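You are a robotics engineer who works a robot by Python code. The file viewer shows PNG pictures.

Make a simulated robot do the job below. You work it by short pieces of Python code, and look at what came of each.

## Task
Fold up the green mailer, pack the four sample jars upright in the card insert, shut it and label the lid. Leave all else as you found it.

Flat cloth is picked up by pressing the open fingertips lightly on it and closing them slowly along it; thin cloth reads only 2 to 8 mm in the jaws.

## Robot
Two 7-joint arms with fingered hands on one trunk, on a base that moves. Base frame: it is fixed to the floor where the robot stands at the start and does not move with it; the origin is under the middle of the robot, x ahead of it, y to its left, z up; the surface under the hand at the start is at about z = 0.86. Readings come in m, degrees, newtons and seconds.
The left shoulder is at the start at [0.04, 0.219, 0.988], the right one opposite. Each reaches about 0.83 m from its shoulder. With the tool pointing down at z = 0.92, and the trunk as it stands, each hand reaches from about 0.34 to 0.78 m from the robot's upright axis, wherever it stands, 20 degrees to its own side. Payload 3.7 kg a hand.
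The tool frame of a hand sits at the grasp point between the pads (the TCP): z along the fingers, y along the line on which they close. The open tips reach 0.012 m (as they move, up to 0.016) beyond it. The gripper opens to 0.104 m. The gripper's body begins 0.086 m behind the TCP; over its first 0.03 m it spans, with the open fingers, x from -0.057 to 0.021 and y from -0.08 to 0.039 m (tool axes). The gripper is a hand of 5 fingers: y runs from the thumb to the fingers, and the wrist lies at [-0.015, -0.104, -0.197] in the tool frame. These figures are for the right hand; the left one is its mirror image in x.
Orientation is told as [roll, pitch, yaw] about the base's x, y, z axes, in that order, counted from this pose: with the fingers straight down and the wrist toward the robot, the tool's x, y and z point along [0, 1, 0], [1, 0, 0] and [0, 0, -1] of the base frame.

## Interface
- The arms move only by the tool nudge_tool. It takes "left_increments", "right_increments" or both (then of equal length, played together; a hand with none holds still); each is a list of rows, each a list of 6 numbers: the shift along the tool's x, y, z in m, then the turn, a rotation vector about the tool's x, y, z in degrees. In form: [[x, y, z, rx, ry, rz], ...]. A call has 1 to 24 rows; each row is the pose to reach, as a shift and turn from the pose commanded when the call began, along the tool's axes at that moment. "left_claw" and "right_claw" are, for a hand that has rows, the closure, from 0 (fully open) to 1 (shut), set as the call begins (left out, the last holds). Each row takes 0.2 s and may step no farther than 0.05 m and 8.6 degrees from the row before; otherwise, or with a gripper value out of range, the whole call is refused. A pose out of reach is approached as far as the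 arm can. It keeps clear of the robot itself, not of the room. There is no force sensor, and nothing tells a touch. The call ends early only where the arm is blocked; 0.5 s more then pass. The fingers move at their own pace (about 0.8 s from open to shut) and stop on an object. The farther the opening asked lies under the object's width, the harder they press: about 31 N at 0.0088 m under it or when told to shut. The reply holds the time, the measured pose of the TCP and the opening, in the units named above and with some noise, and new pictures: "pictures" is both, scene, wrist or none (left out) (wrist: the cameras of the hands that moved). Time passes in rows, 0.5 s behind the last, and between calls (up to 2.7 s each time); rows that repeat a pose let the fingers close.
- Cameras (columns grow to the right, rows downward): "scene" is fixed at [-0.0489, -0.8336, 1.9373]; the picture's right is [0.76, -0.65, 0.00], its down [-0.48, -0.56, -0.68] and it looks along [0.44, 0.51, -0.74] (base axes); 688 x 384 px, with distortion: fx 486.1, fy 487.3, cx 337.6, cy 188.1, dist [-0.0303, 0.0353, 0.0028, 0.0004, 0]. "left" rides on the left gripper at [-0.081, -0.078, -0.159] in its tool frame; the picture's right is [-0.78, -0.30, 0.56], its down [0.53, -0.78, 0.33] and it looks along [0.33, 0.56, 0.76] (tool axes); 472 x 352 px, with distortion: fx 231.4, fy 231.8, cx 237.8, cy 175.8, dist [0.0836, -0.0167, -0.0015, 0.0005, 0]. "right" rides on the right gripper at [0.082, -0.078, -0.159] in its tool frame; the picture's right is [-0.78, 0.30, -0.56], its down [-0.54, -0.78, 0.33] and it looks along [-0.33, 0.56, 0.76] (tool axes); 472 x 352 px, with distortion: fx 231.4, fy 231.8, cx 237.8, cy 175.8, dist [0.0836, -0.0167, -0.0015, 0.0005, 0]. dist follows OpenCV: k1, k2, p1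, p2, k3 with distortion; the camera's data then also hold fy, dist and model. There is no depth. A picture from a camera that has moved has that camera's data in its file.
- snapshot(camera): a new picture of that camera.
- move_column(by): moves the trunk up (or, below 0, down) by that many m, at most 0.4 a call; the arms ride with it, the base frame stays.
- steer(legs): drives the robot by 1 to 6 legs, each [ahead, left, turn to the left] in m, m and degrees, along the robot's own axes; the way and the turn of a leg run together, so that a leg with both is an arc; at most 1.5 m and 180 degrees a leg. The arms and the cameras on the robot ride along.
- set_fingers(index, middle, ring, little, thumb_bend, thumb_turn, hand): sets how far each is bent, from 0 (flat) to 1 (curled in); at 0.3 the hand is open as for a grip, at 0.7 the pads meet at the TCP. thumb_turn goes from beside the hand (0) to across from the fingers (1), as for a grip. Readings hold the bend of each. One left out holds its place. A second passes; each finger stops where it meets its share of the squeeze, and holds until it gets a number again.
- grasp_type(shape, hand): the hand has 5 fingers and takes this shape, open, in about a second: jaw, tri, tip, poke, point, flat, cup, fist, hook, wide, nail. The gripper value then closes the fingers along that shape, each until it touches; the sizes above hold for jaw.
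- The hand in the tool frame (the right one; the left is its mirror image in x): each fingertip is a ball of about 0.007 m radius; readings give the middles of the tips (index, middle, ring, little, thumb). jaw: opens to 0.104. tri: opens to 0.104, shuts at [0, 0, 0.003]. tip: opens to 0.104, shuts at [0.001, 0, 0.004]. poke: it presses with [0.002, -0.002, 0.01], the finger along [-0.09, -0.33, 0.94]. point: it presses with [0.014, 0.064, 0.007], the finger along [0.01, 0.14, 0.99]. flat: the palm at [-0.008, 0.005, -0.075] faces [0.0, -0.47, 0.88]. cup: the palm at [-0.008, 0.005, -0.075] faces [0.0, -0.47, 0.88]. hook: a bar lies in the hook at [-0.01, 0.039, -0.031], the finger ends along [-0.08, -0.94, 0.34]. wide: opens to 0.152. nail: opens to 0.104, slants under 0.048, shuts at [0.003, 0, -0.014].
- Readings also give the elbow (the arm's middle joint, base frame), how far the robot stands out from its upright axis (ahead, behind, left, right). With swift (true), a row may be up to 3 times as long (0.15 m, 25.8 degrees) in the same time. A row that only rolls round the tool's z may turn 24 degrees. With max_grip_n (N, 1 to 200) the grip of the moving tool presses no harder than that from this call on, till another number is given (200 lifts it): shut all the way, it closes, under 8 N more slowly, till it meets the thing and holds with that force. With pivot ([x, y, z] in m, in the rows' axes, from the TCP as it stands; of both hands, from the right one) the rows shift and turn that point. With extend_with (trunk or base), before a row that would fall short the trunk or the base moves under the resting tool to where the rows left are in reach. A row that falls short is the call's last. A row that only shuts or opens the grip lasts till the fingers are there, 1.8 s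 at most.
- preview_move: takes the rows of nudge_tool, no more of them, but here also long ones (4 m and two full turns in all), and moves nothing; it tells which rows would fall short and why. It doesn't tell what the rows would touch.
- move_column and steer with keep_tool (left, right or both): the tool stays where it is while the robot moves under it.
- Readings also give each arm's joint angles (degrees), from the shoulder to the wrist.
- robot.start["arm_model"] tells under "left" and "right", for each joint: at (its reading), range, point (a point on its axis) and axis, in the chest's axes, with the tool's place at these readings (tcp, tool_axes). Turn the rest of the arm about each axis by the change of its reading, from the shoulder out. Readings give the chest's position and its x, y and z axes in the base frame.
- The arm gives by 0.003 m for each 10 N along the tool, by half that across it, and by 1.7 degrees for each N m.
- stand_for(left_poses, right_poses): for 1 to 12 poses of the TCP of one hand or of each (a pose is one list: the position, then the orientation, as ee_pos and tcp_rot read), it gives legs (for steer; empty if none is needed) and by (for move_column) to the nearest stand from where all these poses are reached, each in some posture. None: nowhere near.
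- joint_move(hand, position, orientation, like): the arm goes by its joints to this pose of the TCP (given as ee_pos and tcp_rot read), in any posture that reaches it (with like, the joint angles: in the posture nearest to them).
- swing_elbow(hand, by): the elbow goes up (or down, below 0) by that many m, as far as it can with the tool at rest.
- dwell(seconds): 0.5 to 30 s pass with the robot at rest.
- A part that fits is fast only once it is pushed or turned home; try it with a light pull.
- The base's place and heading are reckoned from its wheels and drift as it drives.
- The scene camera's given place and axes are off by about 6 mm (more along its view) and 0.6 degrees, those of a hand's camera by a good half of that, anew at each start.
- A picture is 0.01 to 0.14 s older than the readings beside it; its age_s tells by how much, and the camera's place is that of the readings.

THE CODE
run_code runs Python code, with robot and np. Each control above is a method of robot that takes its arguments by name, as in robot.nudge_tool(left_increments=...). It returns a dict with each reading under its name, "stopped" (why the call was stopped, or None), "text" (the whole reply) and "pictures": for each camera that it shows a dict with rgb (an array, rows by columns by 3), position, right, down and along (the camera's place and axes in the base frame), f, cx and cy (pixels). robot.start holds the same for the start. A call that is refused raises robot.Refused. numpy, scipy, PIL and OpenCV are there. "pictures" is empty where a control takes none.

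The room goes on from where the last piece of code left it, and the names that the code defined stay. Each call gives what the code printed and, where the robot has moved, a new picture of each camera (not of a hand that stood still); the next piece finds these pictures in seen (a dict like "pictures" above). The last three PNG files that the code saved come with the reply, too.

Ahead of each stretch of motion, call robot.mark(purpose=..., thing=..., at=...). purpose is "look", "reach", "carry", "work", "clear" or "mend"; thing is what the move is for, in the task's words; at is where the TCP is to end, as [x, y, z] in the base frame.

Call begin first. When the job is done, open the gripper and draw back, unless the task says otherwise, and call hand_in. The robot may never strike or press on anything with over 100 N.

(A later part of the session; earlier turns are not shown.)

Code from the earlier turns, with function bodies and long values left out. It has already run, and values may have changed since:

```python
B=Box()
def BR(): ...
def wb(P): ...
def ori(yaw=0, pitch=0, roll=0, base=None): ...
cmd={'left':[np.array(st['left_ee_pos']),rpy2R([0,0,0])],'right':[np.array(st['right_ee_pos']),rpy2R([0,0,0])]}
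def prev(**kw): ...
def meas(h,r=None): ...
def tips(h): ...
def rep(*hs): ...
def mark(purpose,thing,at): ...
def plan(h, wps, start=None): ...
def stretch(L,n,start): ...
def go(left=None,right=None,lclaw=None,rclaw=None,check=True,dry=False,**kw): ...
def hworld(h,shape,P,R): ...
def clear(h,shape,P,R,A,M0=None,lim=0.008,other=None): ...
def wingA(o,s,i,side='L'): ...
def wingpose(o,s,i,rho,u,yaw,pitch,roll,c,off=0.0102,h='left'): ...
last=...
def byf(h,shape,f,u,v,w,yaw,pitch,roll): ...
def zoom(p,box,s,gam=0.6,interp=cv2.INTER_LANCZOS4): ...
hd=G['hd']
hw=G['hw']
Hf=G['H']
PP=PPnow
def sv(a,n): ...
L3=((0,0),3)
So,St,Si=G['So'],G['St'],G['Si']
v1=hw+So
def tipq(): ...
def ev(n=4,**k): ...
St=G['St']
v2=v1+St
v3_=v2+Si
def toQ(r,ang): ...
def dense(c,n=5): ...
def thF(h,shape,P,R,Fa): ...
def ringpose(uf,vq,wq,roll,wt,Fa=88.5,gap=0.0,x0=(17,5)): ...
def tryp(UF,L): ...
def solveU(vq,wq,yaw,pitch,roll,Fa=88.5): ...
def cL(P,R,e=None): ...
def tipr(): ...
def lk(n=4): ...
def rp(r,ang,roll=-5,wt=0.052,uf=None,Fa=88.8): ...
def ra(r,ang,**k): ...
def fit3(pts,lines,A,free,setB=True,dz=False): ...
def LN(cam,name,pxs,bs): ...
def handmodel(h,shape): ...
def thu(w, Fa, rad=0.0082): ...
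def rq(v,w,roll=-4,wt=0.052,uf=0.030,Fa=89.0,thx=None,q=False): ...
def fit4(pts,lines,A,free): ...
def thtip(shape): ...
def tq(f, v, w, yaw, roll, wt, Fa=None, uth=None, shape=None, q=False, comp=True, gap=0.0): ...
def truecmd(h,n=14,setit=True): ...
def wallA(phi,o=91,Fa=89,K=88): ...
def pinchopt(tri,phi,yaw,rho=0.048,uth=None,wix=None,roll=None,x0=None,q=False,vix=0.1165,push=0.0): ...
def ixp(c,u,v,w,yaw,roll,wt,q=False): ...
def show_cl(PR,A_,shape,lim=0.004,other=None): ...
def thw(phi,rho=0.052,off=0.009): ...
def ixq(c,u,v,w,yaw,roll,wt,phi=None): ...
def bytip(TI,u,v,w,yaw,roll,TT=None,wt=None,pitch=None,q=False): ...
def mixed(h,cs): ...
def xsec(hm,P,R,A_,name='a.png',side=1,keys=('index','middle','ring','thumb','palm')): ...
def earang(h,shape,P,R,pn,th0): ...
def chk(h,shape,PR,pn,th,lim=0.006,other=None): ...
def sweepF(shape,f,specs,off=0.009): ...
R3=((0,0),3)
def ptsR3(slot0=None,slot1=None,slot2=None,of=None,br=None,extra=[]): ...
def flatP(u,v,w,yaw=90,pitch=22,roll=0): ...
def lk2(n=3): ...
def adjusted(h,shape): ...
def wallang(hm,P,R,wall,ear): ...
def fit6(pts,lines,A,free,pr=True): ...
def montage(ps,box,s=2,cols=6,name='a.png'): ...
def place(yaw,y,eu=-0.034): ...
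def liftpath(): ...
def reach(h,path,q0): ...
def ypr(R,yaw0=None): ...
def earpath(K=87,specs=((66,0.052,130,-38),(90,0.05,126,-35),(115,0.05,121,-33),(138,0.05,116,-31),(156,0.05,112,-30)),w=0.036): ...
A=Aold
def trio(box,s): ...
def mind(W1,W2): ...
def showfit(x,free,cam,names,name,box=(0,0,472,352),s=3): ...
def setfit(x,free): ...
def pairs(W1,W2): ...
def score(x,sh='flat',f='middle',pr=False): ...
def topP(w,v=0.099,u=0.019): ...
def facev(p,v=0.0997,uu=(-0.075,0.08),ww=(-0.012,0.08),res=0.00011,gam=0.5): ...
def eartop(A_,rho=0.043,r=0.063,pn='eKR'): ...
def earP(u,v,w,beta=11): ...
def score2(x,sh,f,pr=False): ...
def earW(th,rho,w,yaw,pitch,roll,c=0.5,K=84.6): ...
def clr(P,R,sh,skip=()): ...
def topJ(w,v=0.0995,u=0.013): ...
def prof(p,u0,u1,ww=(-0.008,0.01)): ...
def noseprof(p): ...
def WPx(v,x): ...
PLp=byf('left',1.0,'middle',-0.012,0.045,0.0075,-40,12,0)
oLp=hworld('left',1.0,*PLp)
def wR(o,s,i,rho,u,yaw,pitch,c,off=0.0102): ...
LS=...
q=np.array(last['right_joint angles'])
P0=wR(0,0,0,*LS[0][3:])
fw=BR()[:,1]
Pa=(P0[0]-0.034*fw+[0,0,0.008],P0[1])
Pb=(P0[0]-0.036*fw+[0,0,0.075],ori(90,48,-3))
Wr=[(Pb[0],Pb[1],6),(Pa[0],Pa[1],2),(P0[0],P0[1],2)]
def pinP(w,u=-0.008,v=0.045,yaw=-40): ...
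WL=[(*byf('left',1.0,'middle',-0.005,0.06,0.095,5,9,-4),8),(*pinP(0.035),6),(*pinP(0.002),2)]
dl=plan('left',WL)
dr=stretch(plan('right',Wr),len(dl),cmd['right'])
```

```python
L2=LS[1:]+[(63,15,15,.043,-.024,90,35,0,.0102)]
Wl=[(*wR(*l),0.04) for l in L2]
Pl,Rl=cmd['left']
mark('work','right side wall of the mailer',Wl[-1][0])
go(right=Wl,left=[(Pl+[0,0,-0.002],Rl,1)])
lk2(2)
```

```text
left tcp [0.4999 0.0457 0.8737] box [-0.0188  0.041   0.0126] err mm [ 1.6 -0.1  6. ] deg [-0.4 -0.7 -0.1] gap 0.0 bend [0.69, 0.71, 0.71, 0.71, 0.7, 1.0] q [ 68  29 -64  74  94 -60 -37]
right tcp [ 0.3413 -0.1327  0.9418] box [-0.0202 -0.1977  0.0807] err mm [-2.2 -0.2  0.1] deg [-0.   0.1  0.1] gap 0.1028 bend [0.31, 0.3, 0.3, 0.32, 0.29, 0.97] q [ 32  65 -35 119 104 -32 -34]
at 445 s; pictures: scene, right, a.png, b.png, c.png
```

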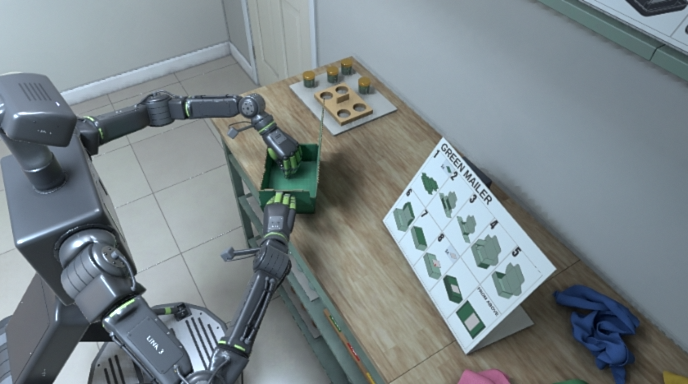

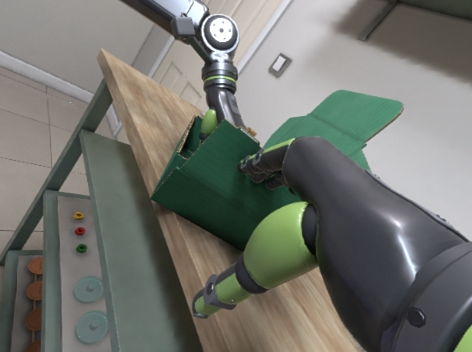

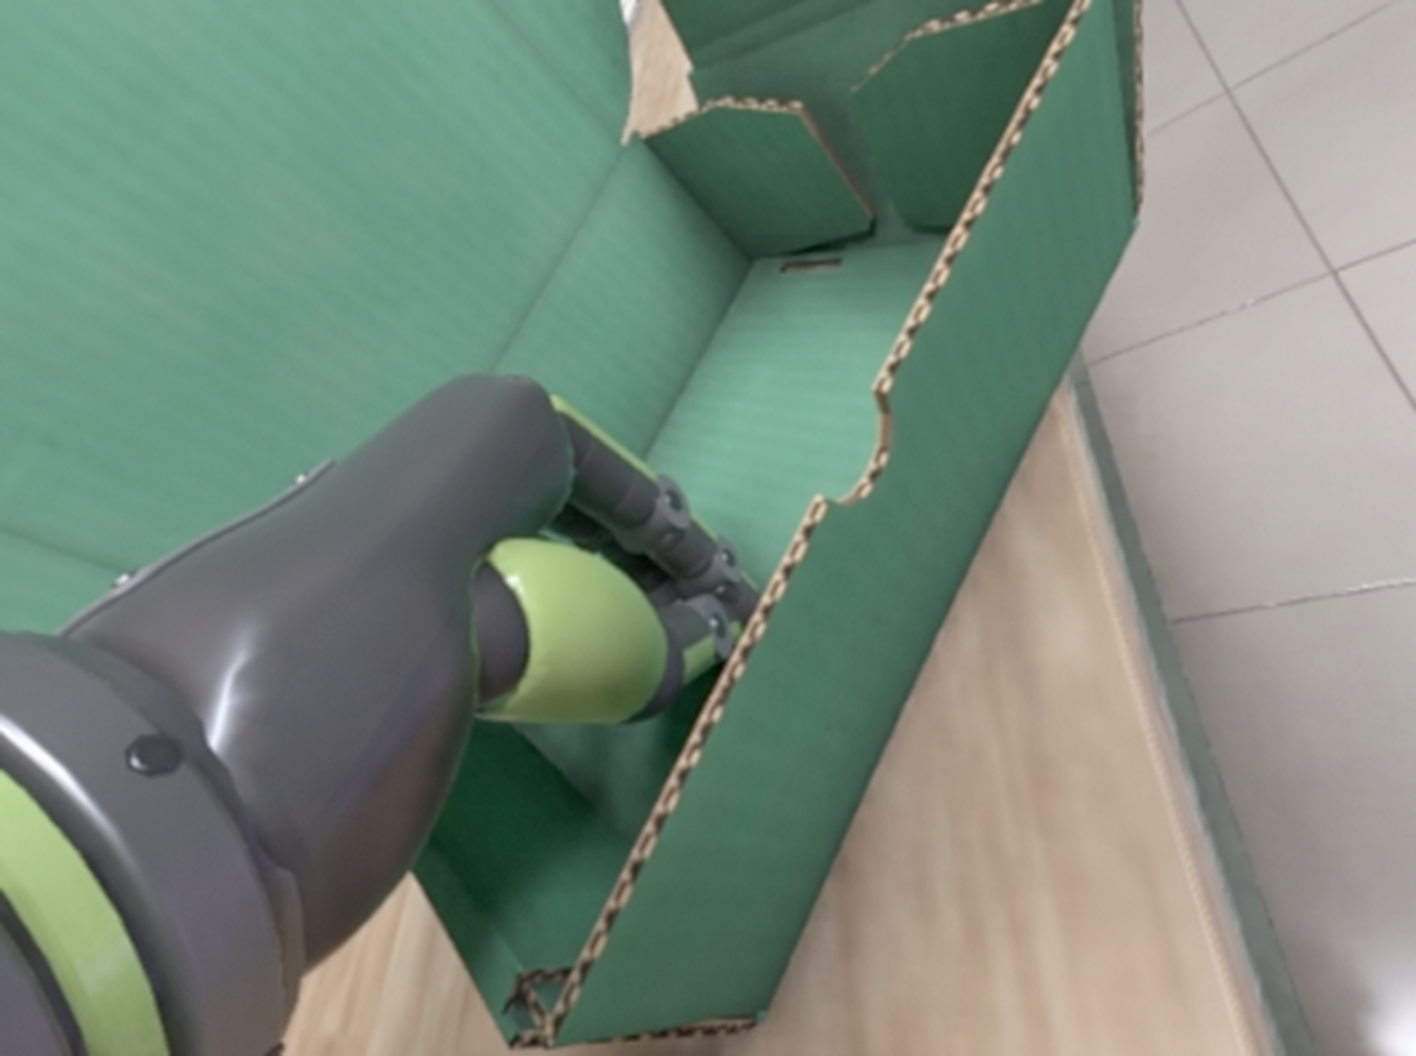

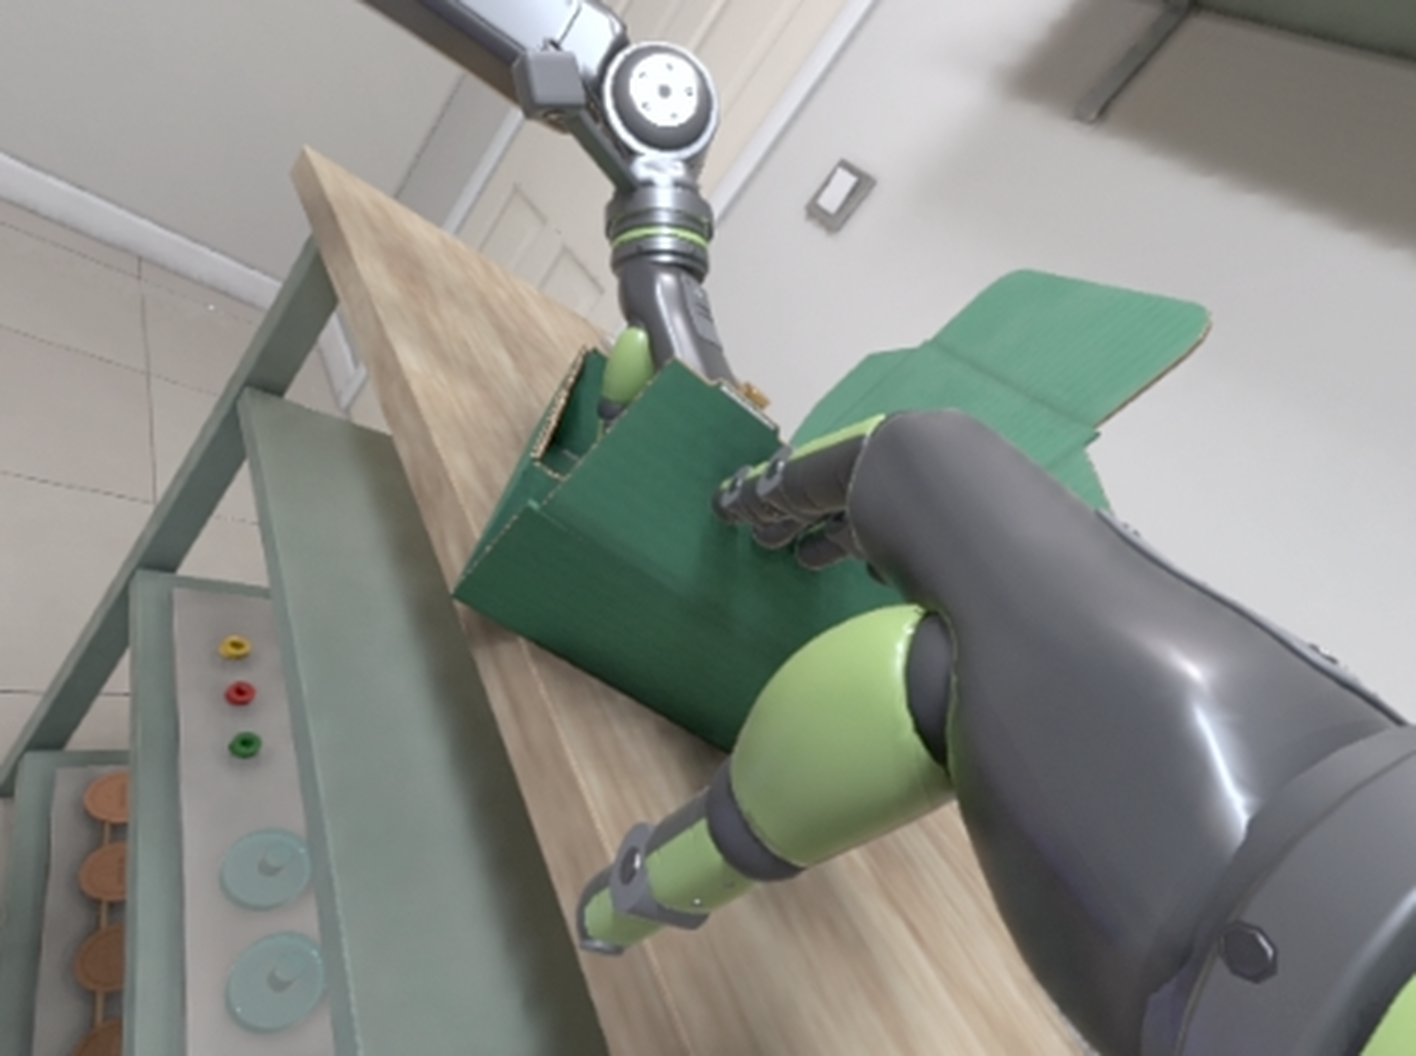

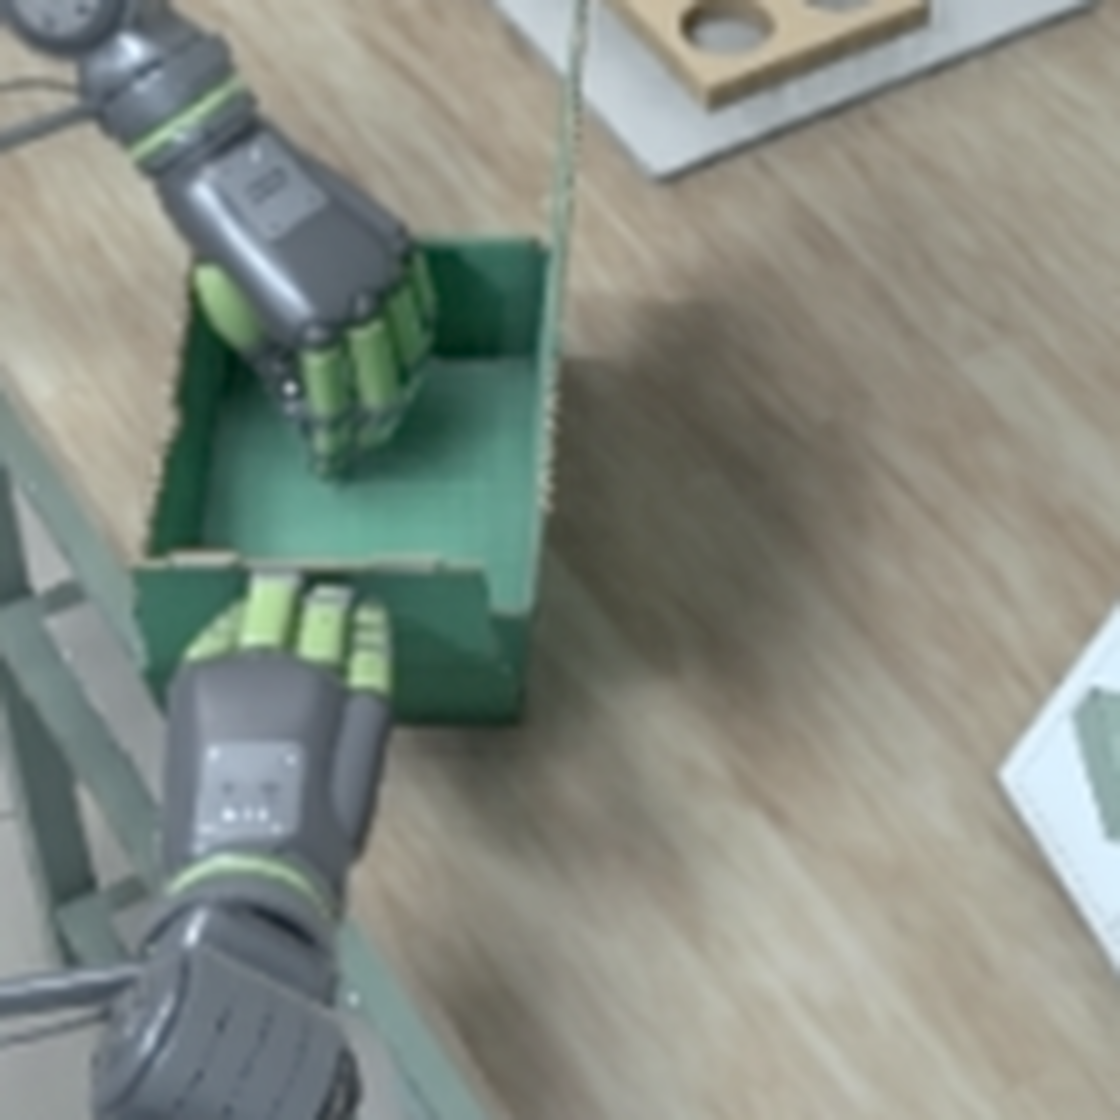

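```python
import inspect
print(A); print(B)
lk2(1)
```

```text
{'F': 85.5, 'K': 83.5, 'eFL': 89, 'eFR': 85, 'eKL': 89, 'eKR': 82, 'oL': 90, 'sL': 90, 'iL': 90, 'oR': 0, 'sR': 0, 'iR': 0, 'lid': -1, 'fL': -12, 'fR': 0, 'tuck': 0}
<Box object at 0x7fa8924fd160>
at 445 s; pictures: a.png, b.png, c.png
```

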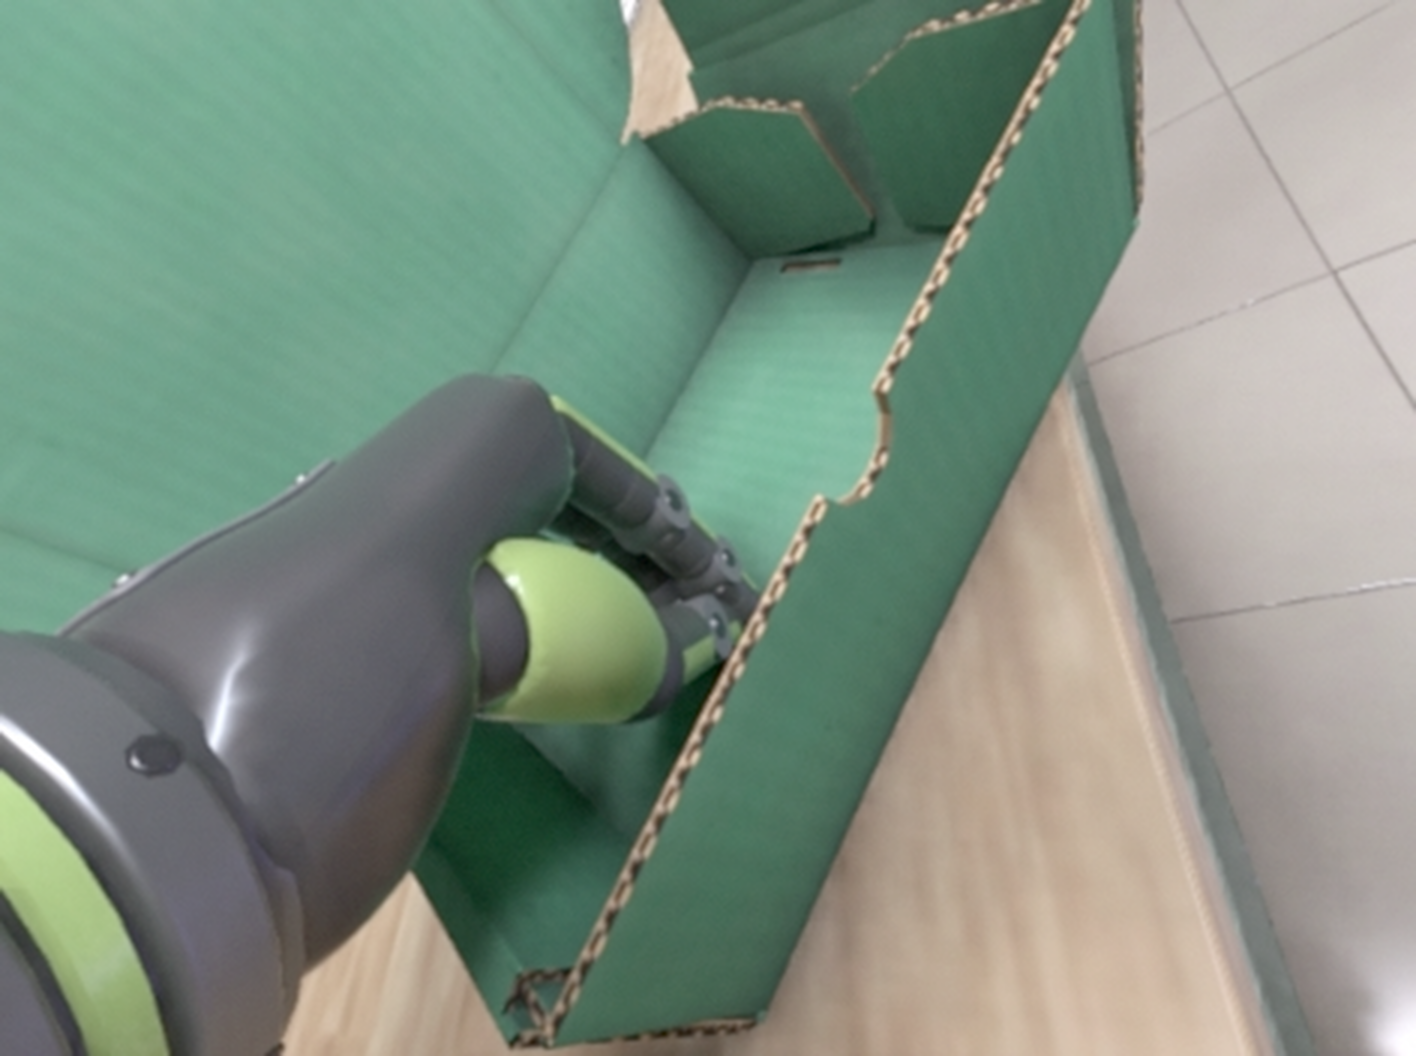

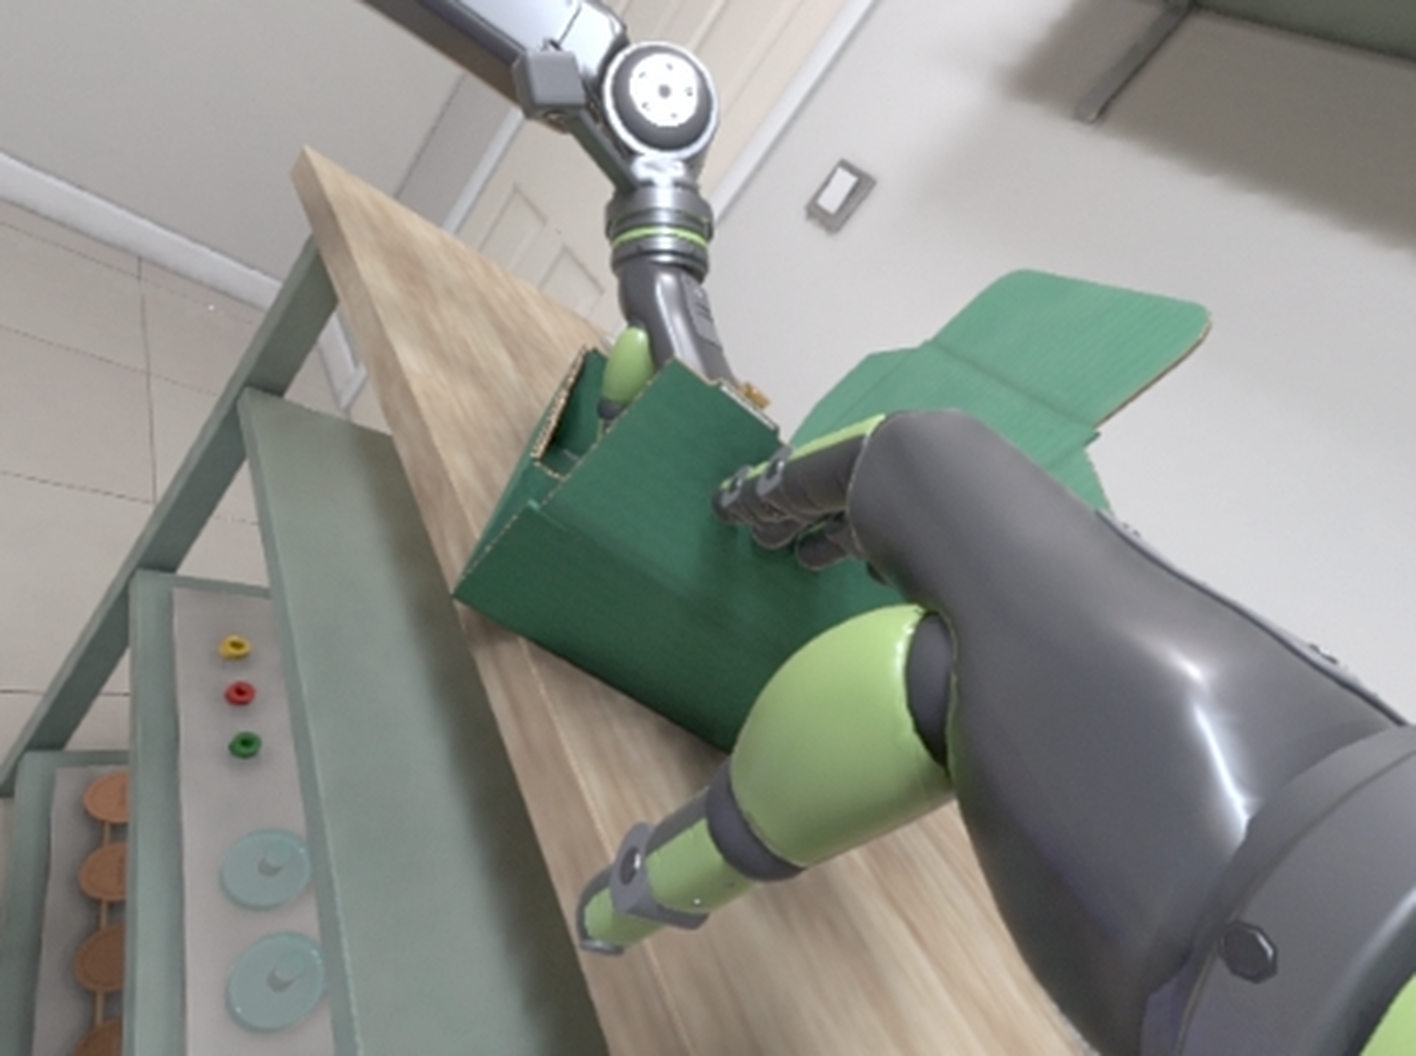

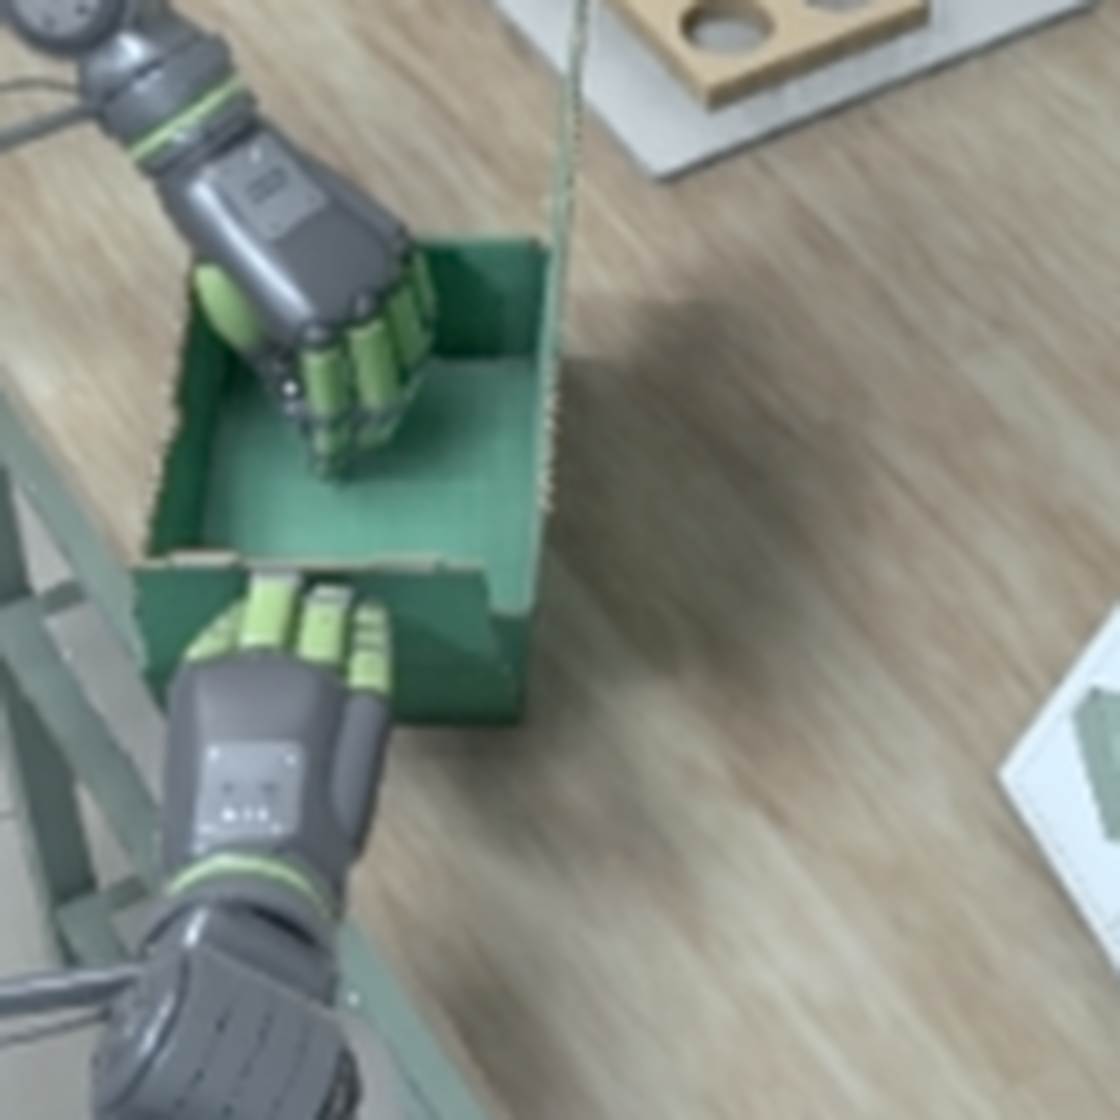

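```python
rep()
```

```text
left tcp [0.4999 0.0457 0.8737] box [-0.0188  0.041   0.0126] err mm [ 1.6 -0.1  6. ] deg [-0.4 -0.7 -0.1] gap 0.0 bend [0.69, 0.71, 0.71, 0.71, 0.7, 1.0] q [ 68  29 -64  74  94 -60 -37]
right tcp [ 0.3413 -0.1327  0.9418] box [-0.0202 -0.1977  0.0807] err mm [-2.2 -0.2  0.1] deg [-0.   0.1  0.1] gap 0.1028 bend [0.31, 0.3, 0.3, 0.32, 0.29, 0.97] q [ 32  65 -35 119 104 -32 -34]
at 445 s; pictures: none, as the robot has not moved
```

```python
seq=[(67,17,17,32),(79,20,20,28),(89,25,24,24),(90,35,33,18),(90,46,44,12),(90,57,53,7),(90,67,63,3),(90,76,72,0)]
Lw=hworld('left',1.0,*meas('left'))
W=[]
for o,s,i,p in seq:
    P,R=wR(o,s,i,.041,-.02,90,p,0.5); W.append((P,R))
    A2=wingA(o,s,i,'R')
    hw_=hworld('right',0.5,P,R)
    print((o,s,i,p),'tcp',np.round(wb(P),4),'thumb',np.round(wb(hw_['thumb'][-1,:3]),4),'index',np.round(wb(hw_['index'][-1,:3]),4),clear('right',0.5,P,R,A2,other=Lw,lim=0.006))
go(right=W,dry=True);
print(reach('right',W,last['right_joint angles']))
```

```text
(67, 17, 17, 32) tcp [-0.014  -0.1662  0.0988] thumb [-0.014  -0.1919  0.0768] index [-0.02   -0.1354  0.1109] [(0, 'index11', 'iR'), (0, 'middle11', 'iR'), (2, 'ring11', 'iR')]
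(79, 20, 20, 28) tcp [-0.014  -0.1382  0.1031] thumb [-0.014  -0.1654  0.083 ] index [-0.02   -0.1067  0.1131] [(0, 'index11', 'iR'), (0, 'middle11', 'iR'), (3, 'ring11', 'iR')]
(89, 25, 24, 24) tcp [-0.014  -0.1126  0.0996] thumb [-0.014  -0.1412  0.0814] index [-0.02   -0.0805  0.1074] [(0, 'index11', 'iR'), (0, 'middle11', 'iR'), (3, 'ring11', 'iR')]
(90, 35, 33, 18) tcp [-0.014  -0.1006  0.0915] thumb [-0.014  -0.1309  0.0764] index [-0.02   -0.0679  0.0959] [(0, 'index11', 'iR'), (0, 'middle11', 'iR'), (3, 'ring11', 'iR')]
(90, 46, 44, 12) tcp [-0.014  -0.0936  0.0789] thumb [-0.014  -0.1253  0.067 ] index [-0.02   -0.0606  0.0798] [(0, 'index11', 'iR'), (0, 'middle11', 'iR'), (3, 'ring11', 'iR')]
(90, 57, 53, 7) tcp [-0.014  -0.0923  0.0658] thumb [-0.014  -0.125   0.0567] index [-0.02   -0.0593  0.0638] [(0, 'index11', 'iR'), (0, 'middle11', 'iR'), (3, 'ring11', 'iR')]
(90, 67, 63, 3) tcp [-0.014  -0.0963  0.0528] thumb [-0.014  -0.1295  0.046 ] index [-0.02   -0.0636  0.0485] [(0, 'index11', 'iR'), (0, 'middle11', 'iR'), (2, 'ring11', 'iR')]
(90, 76, 72, 0) tcp [-0.014  -0.1039  0.0427] thumb [-0.014  -0.1374  0.0377] index [-0.02   -0.0714  0.0367] [(0, 'index11', 'iR'), (0, 'middle11', 'iR'), (2, 'ring11', 'iR')]
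9 rows every row is in reach
right fingertips at the last pose, as now bent (base frame): [[0.441, -0.019, 0.901], [0.455, -0.029, 0.9], [0.467, -0.04, 0.904], [0.477, -0.052, 0.922], [0.368, -0.111, 0.903]]
('27 30 34 37 40 43 44 45', array([ 72,  37, -68,  99,  78, -65,  -2]))
at 445 s; pictures: scene
```

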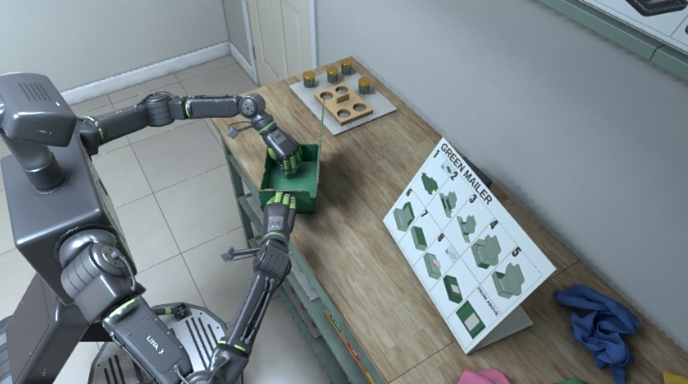

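```python
mark('work','right side wall of the mailer',W[4][0])
go(right=[(W[0][0],W[0][1],2),(W[1][0],W[1][1],2),(W[2][0],W[2][1],2),(W[3][0],W[3][1],2),(W[4][0],W[4][1],2)],rclaw=0.5)
rep('left'); lk2(2)
```

```text
right tcp [ 0.4141 -0.0574  0.9445] box [-0.0152 -0.0931  0.0834] err mm [-1.2  0.5  4.5] deg [0.1 0.  0.1] gap 0.0541 bend [0.47, 0.51, 0.5, 0.5, 0.51, 1.0] q [ 63  39 -54 104  76 -63  -4]
left tcp [0.4999 0.0458 0.8737] box [-0.0189  0.041   0.0126] err mm [ 1.5 -0.   6. ] deg [-0.5 -0.8 -0.1] gap 0.0 bend [0.69, 0.71, 0.71, 0.71, 0.7, 1.0] q [ 68  29 -64  74  93 -60 -37]
at 448 s; pictures: scene, right, a.png, b.png, c.png
```

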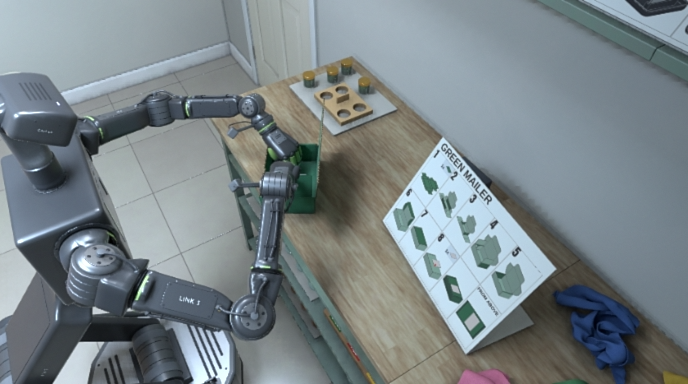

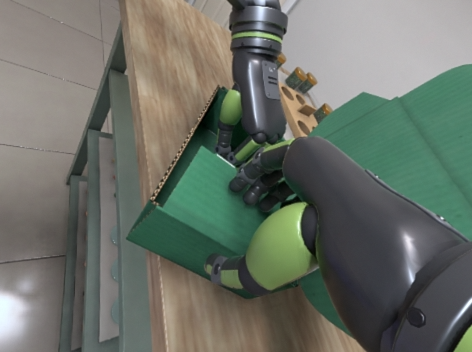

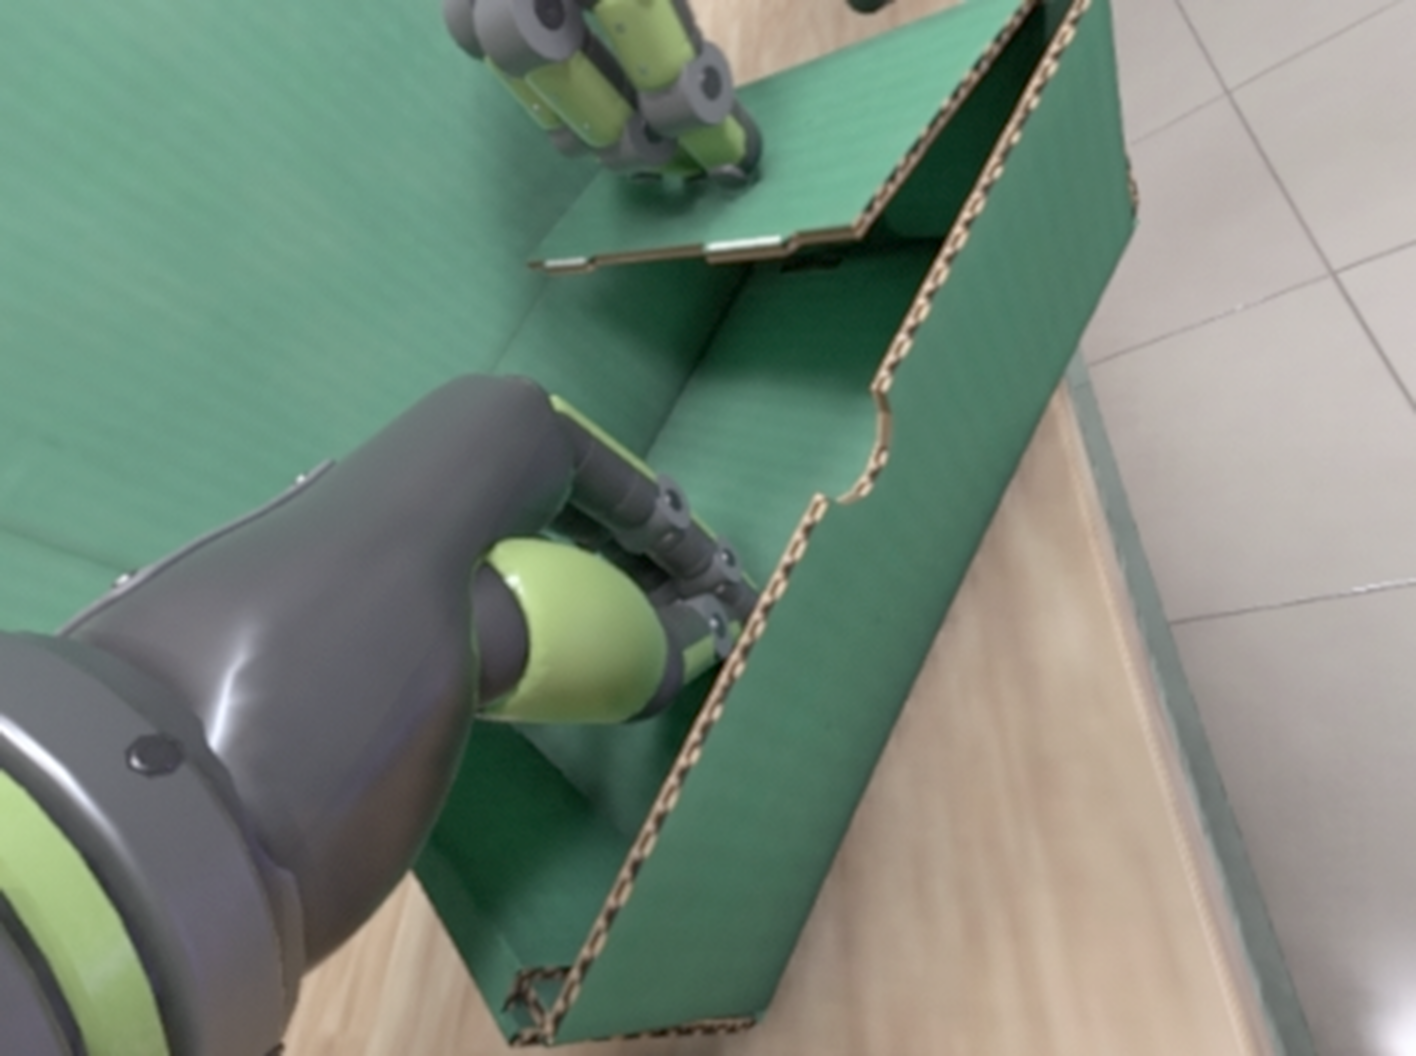

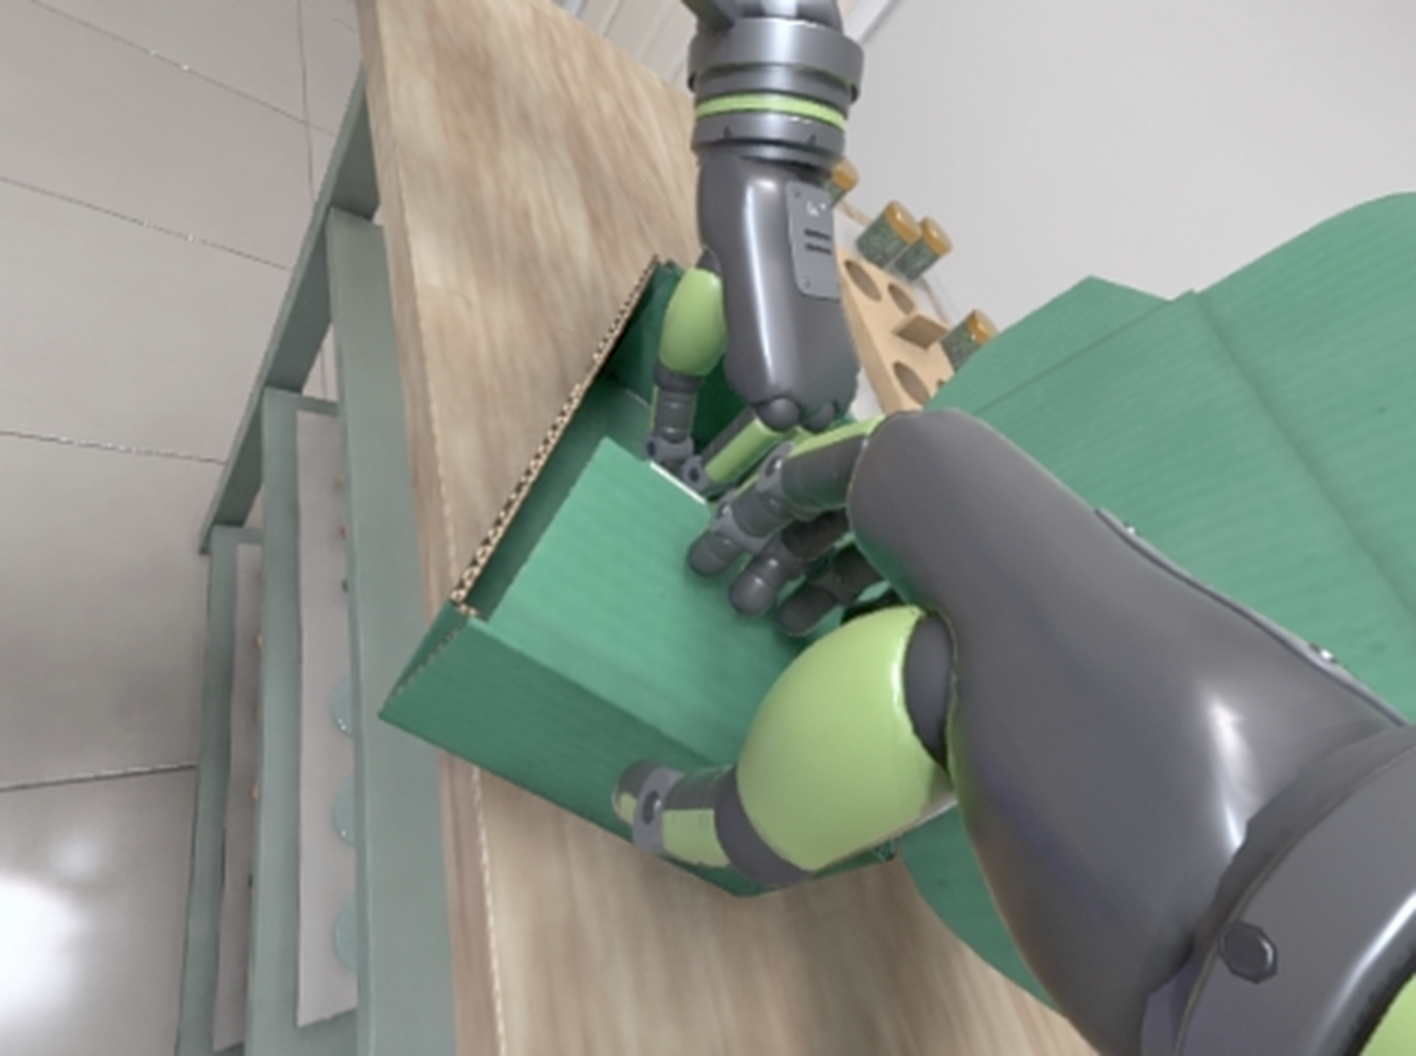

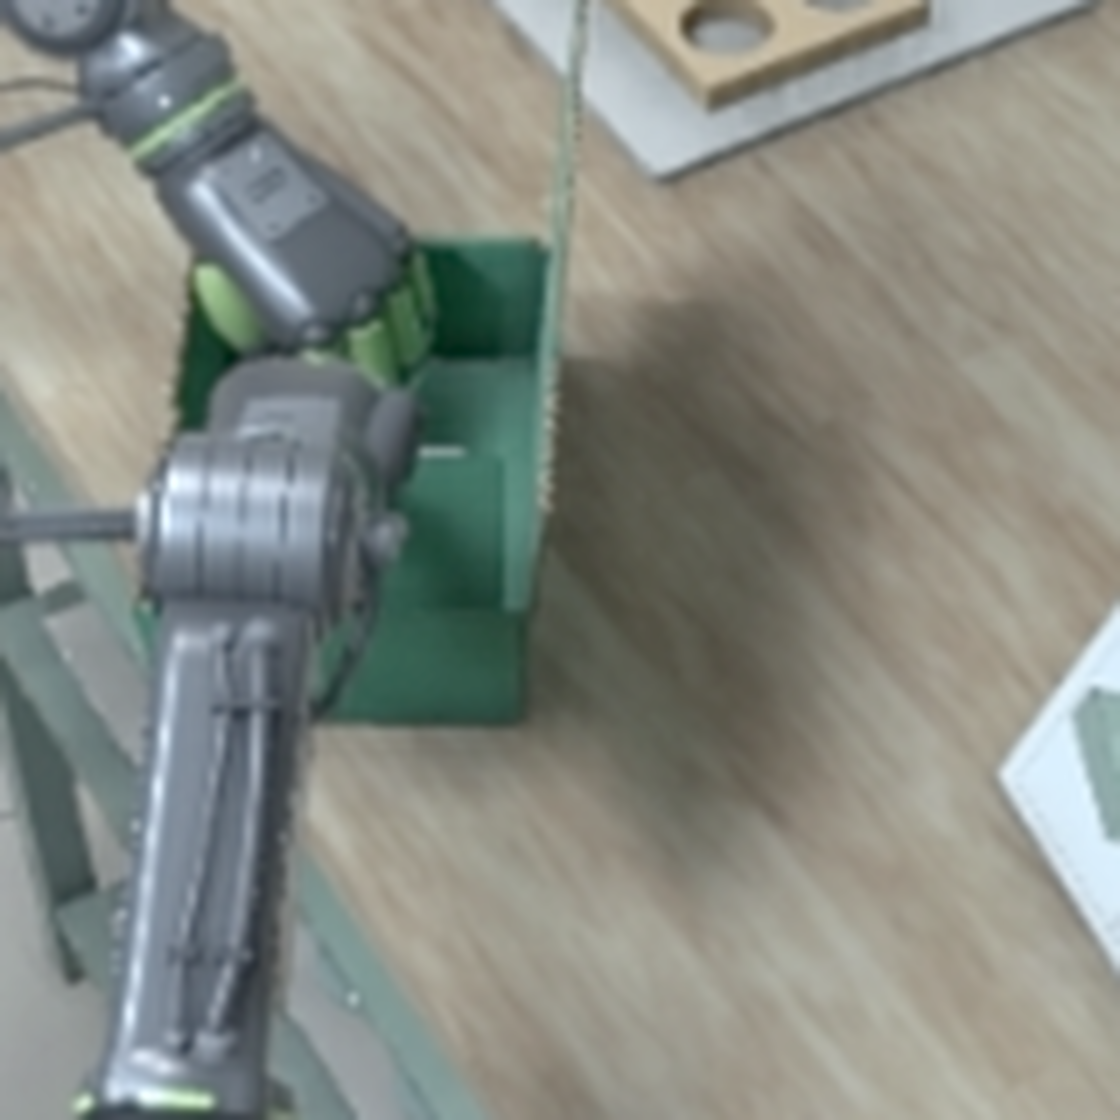

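```python
A2=wingA(90,46,44,'R')
sv(zoom(PP['right'],(110,130,260,280),8,0.7),'a.png')
sv(zoom(PP['left'],(160,0,400,130),6,0.7),'b.png')
```

```text
at 448 s; pictures: a.png, b.png
```

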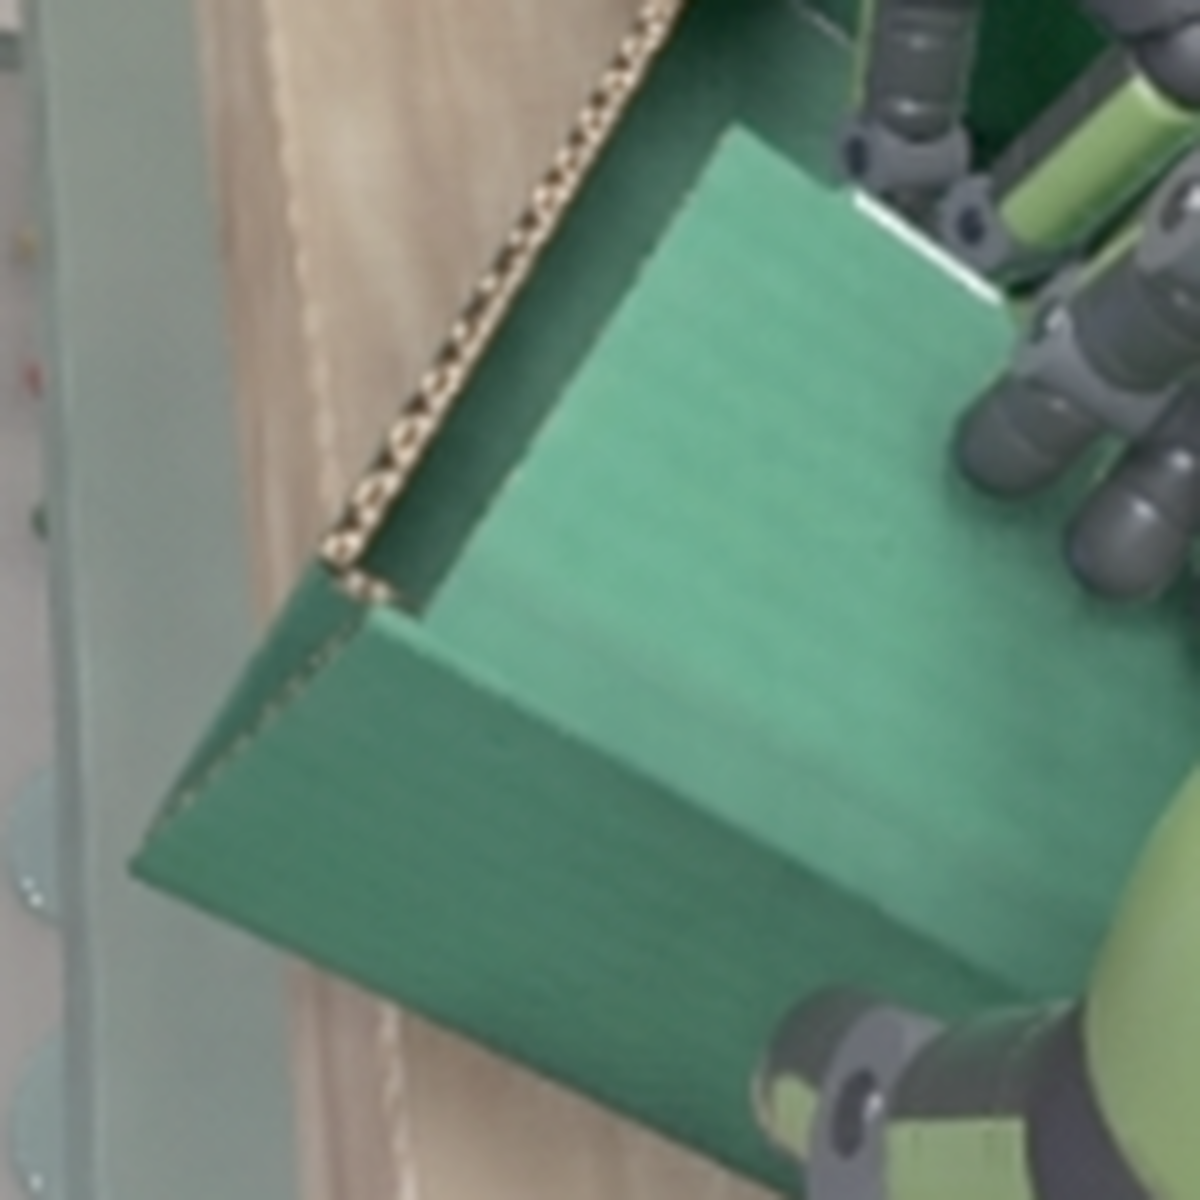

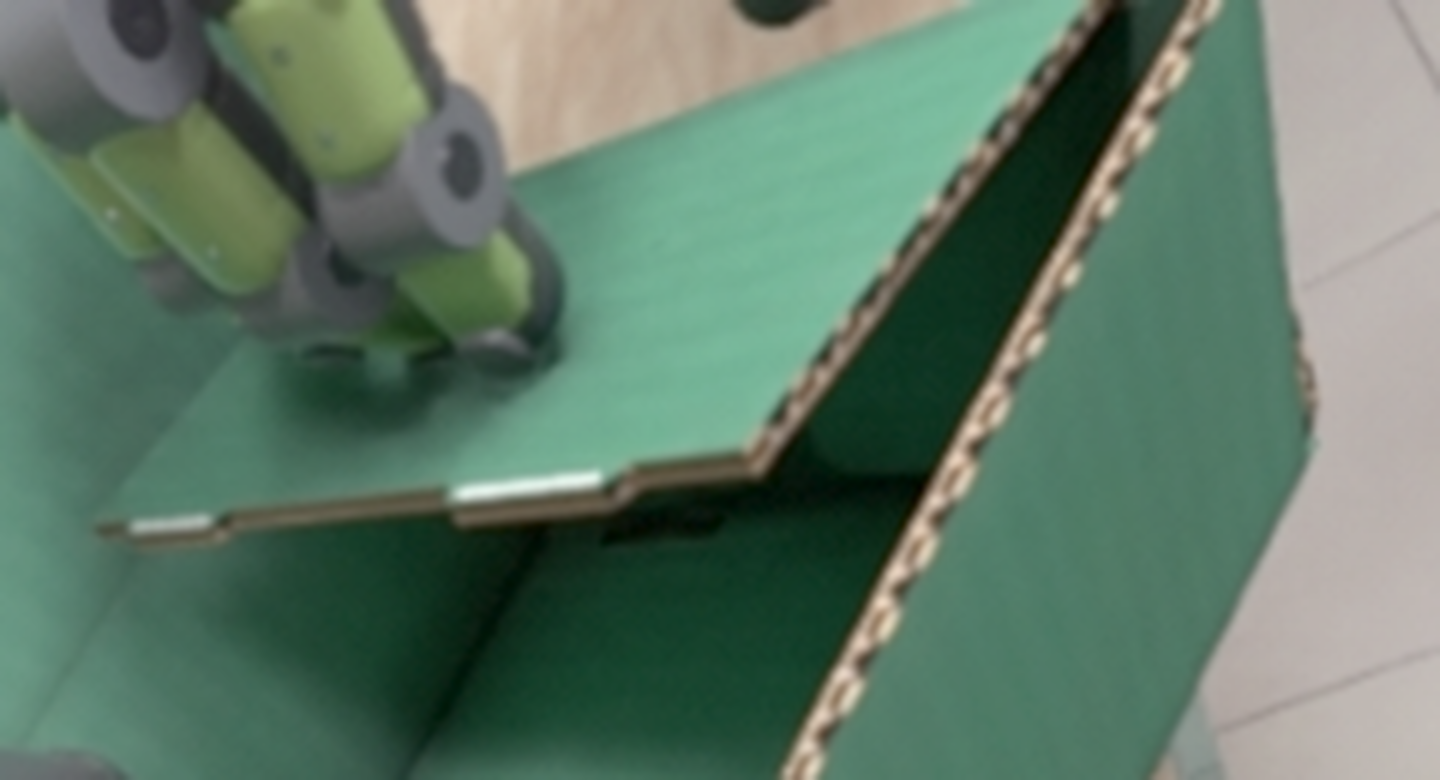

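```python
print(v1,v2,v3_,hw,So,St,Si)
ZR=((110,130,260,280),8); ZL=((160,0,400,130),6)
pts=[('right','oR',-0.0722,-hw,-0.003,(130,868),ZR),('right','oR',-0.0722,-v1,-0.003,(372,610),ZR),('right','iR',-0.0652,-v3_,-0.003,(735,122),ZR),
('right','F',-(hd+Hf),-0.105,-0.003,(322,550),ZR),('left','iR',-0.0652,-v3_,-0.003,(752,450),ZL),('left','iR',0.0652,-v3_,-0.003,(100,522),ZL),
('left','F',-(hd+Hf),-0.011,-0.0015,(880,390),L3),('left','F',-(hd+Hf),0.011,-0.0015,(822,497),L3),('left','base',-hd,0.105,-0.003,(765,1015),L3),('right','oR',0.0722,-hw,-0.003,(750,895),R3)]
A2=wingA(90,46,44,'R')
x=fit6(pts,[],A2,['oR','sR','iR','F'])
A3=dict(A2);A3.update(dict(zip(['oR','sR','iR','F'],x[6:])))
print(tips('right'))
```

```text
0.17570000000000002 0.18230000000000002 0.2479 0.1077 0.068 0.0066 0.0656
d(uvw) [-1.7  2.7  2.6] rot [ 0.32 -0.41 -0.31] {'oR': np.float64(90.3), 'sR': np.float64(47.5), 'iR': np.float64(37.5), 'F': np.float64(84.4)} [0.4 0.5 0.5 0.1 0.6 1.5 0.5 0.4 1.2 1.9] []
[[ 0.43264069 -0.02604943  0.94828877]
 [ 0.44332663 -0.04025907  0.94863066]
 [ 0.4548322  -0.05019248  0.95100534]
 [ 0.46692958 -0.06020897  0.96377967]
 [ 0.39334542 -0.08217049  0.93491458]]
at 448 s; pictures: none, as the robot has not moved
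```

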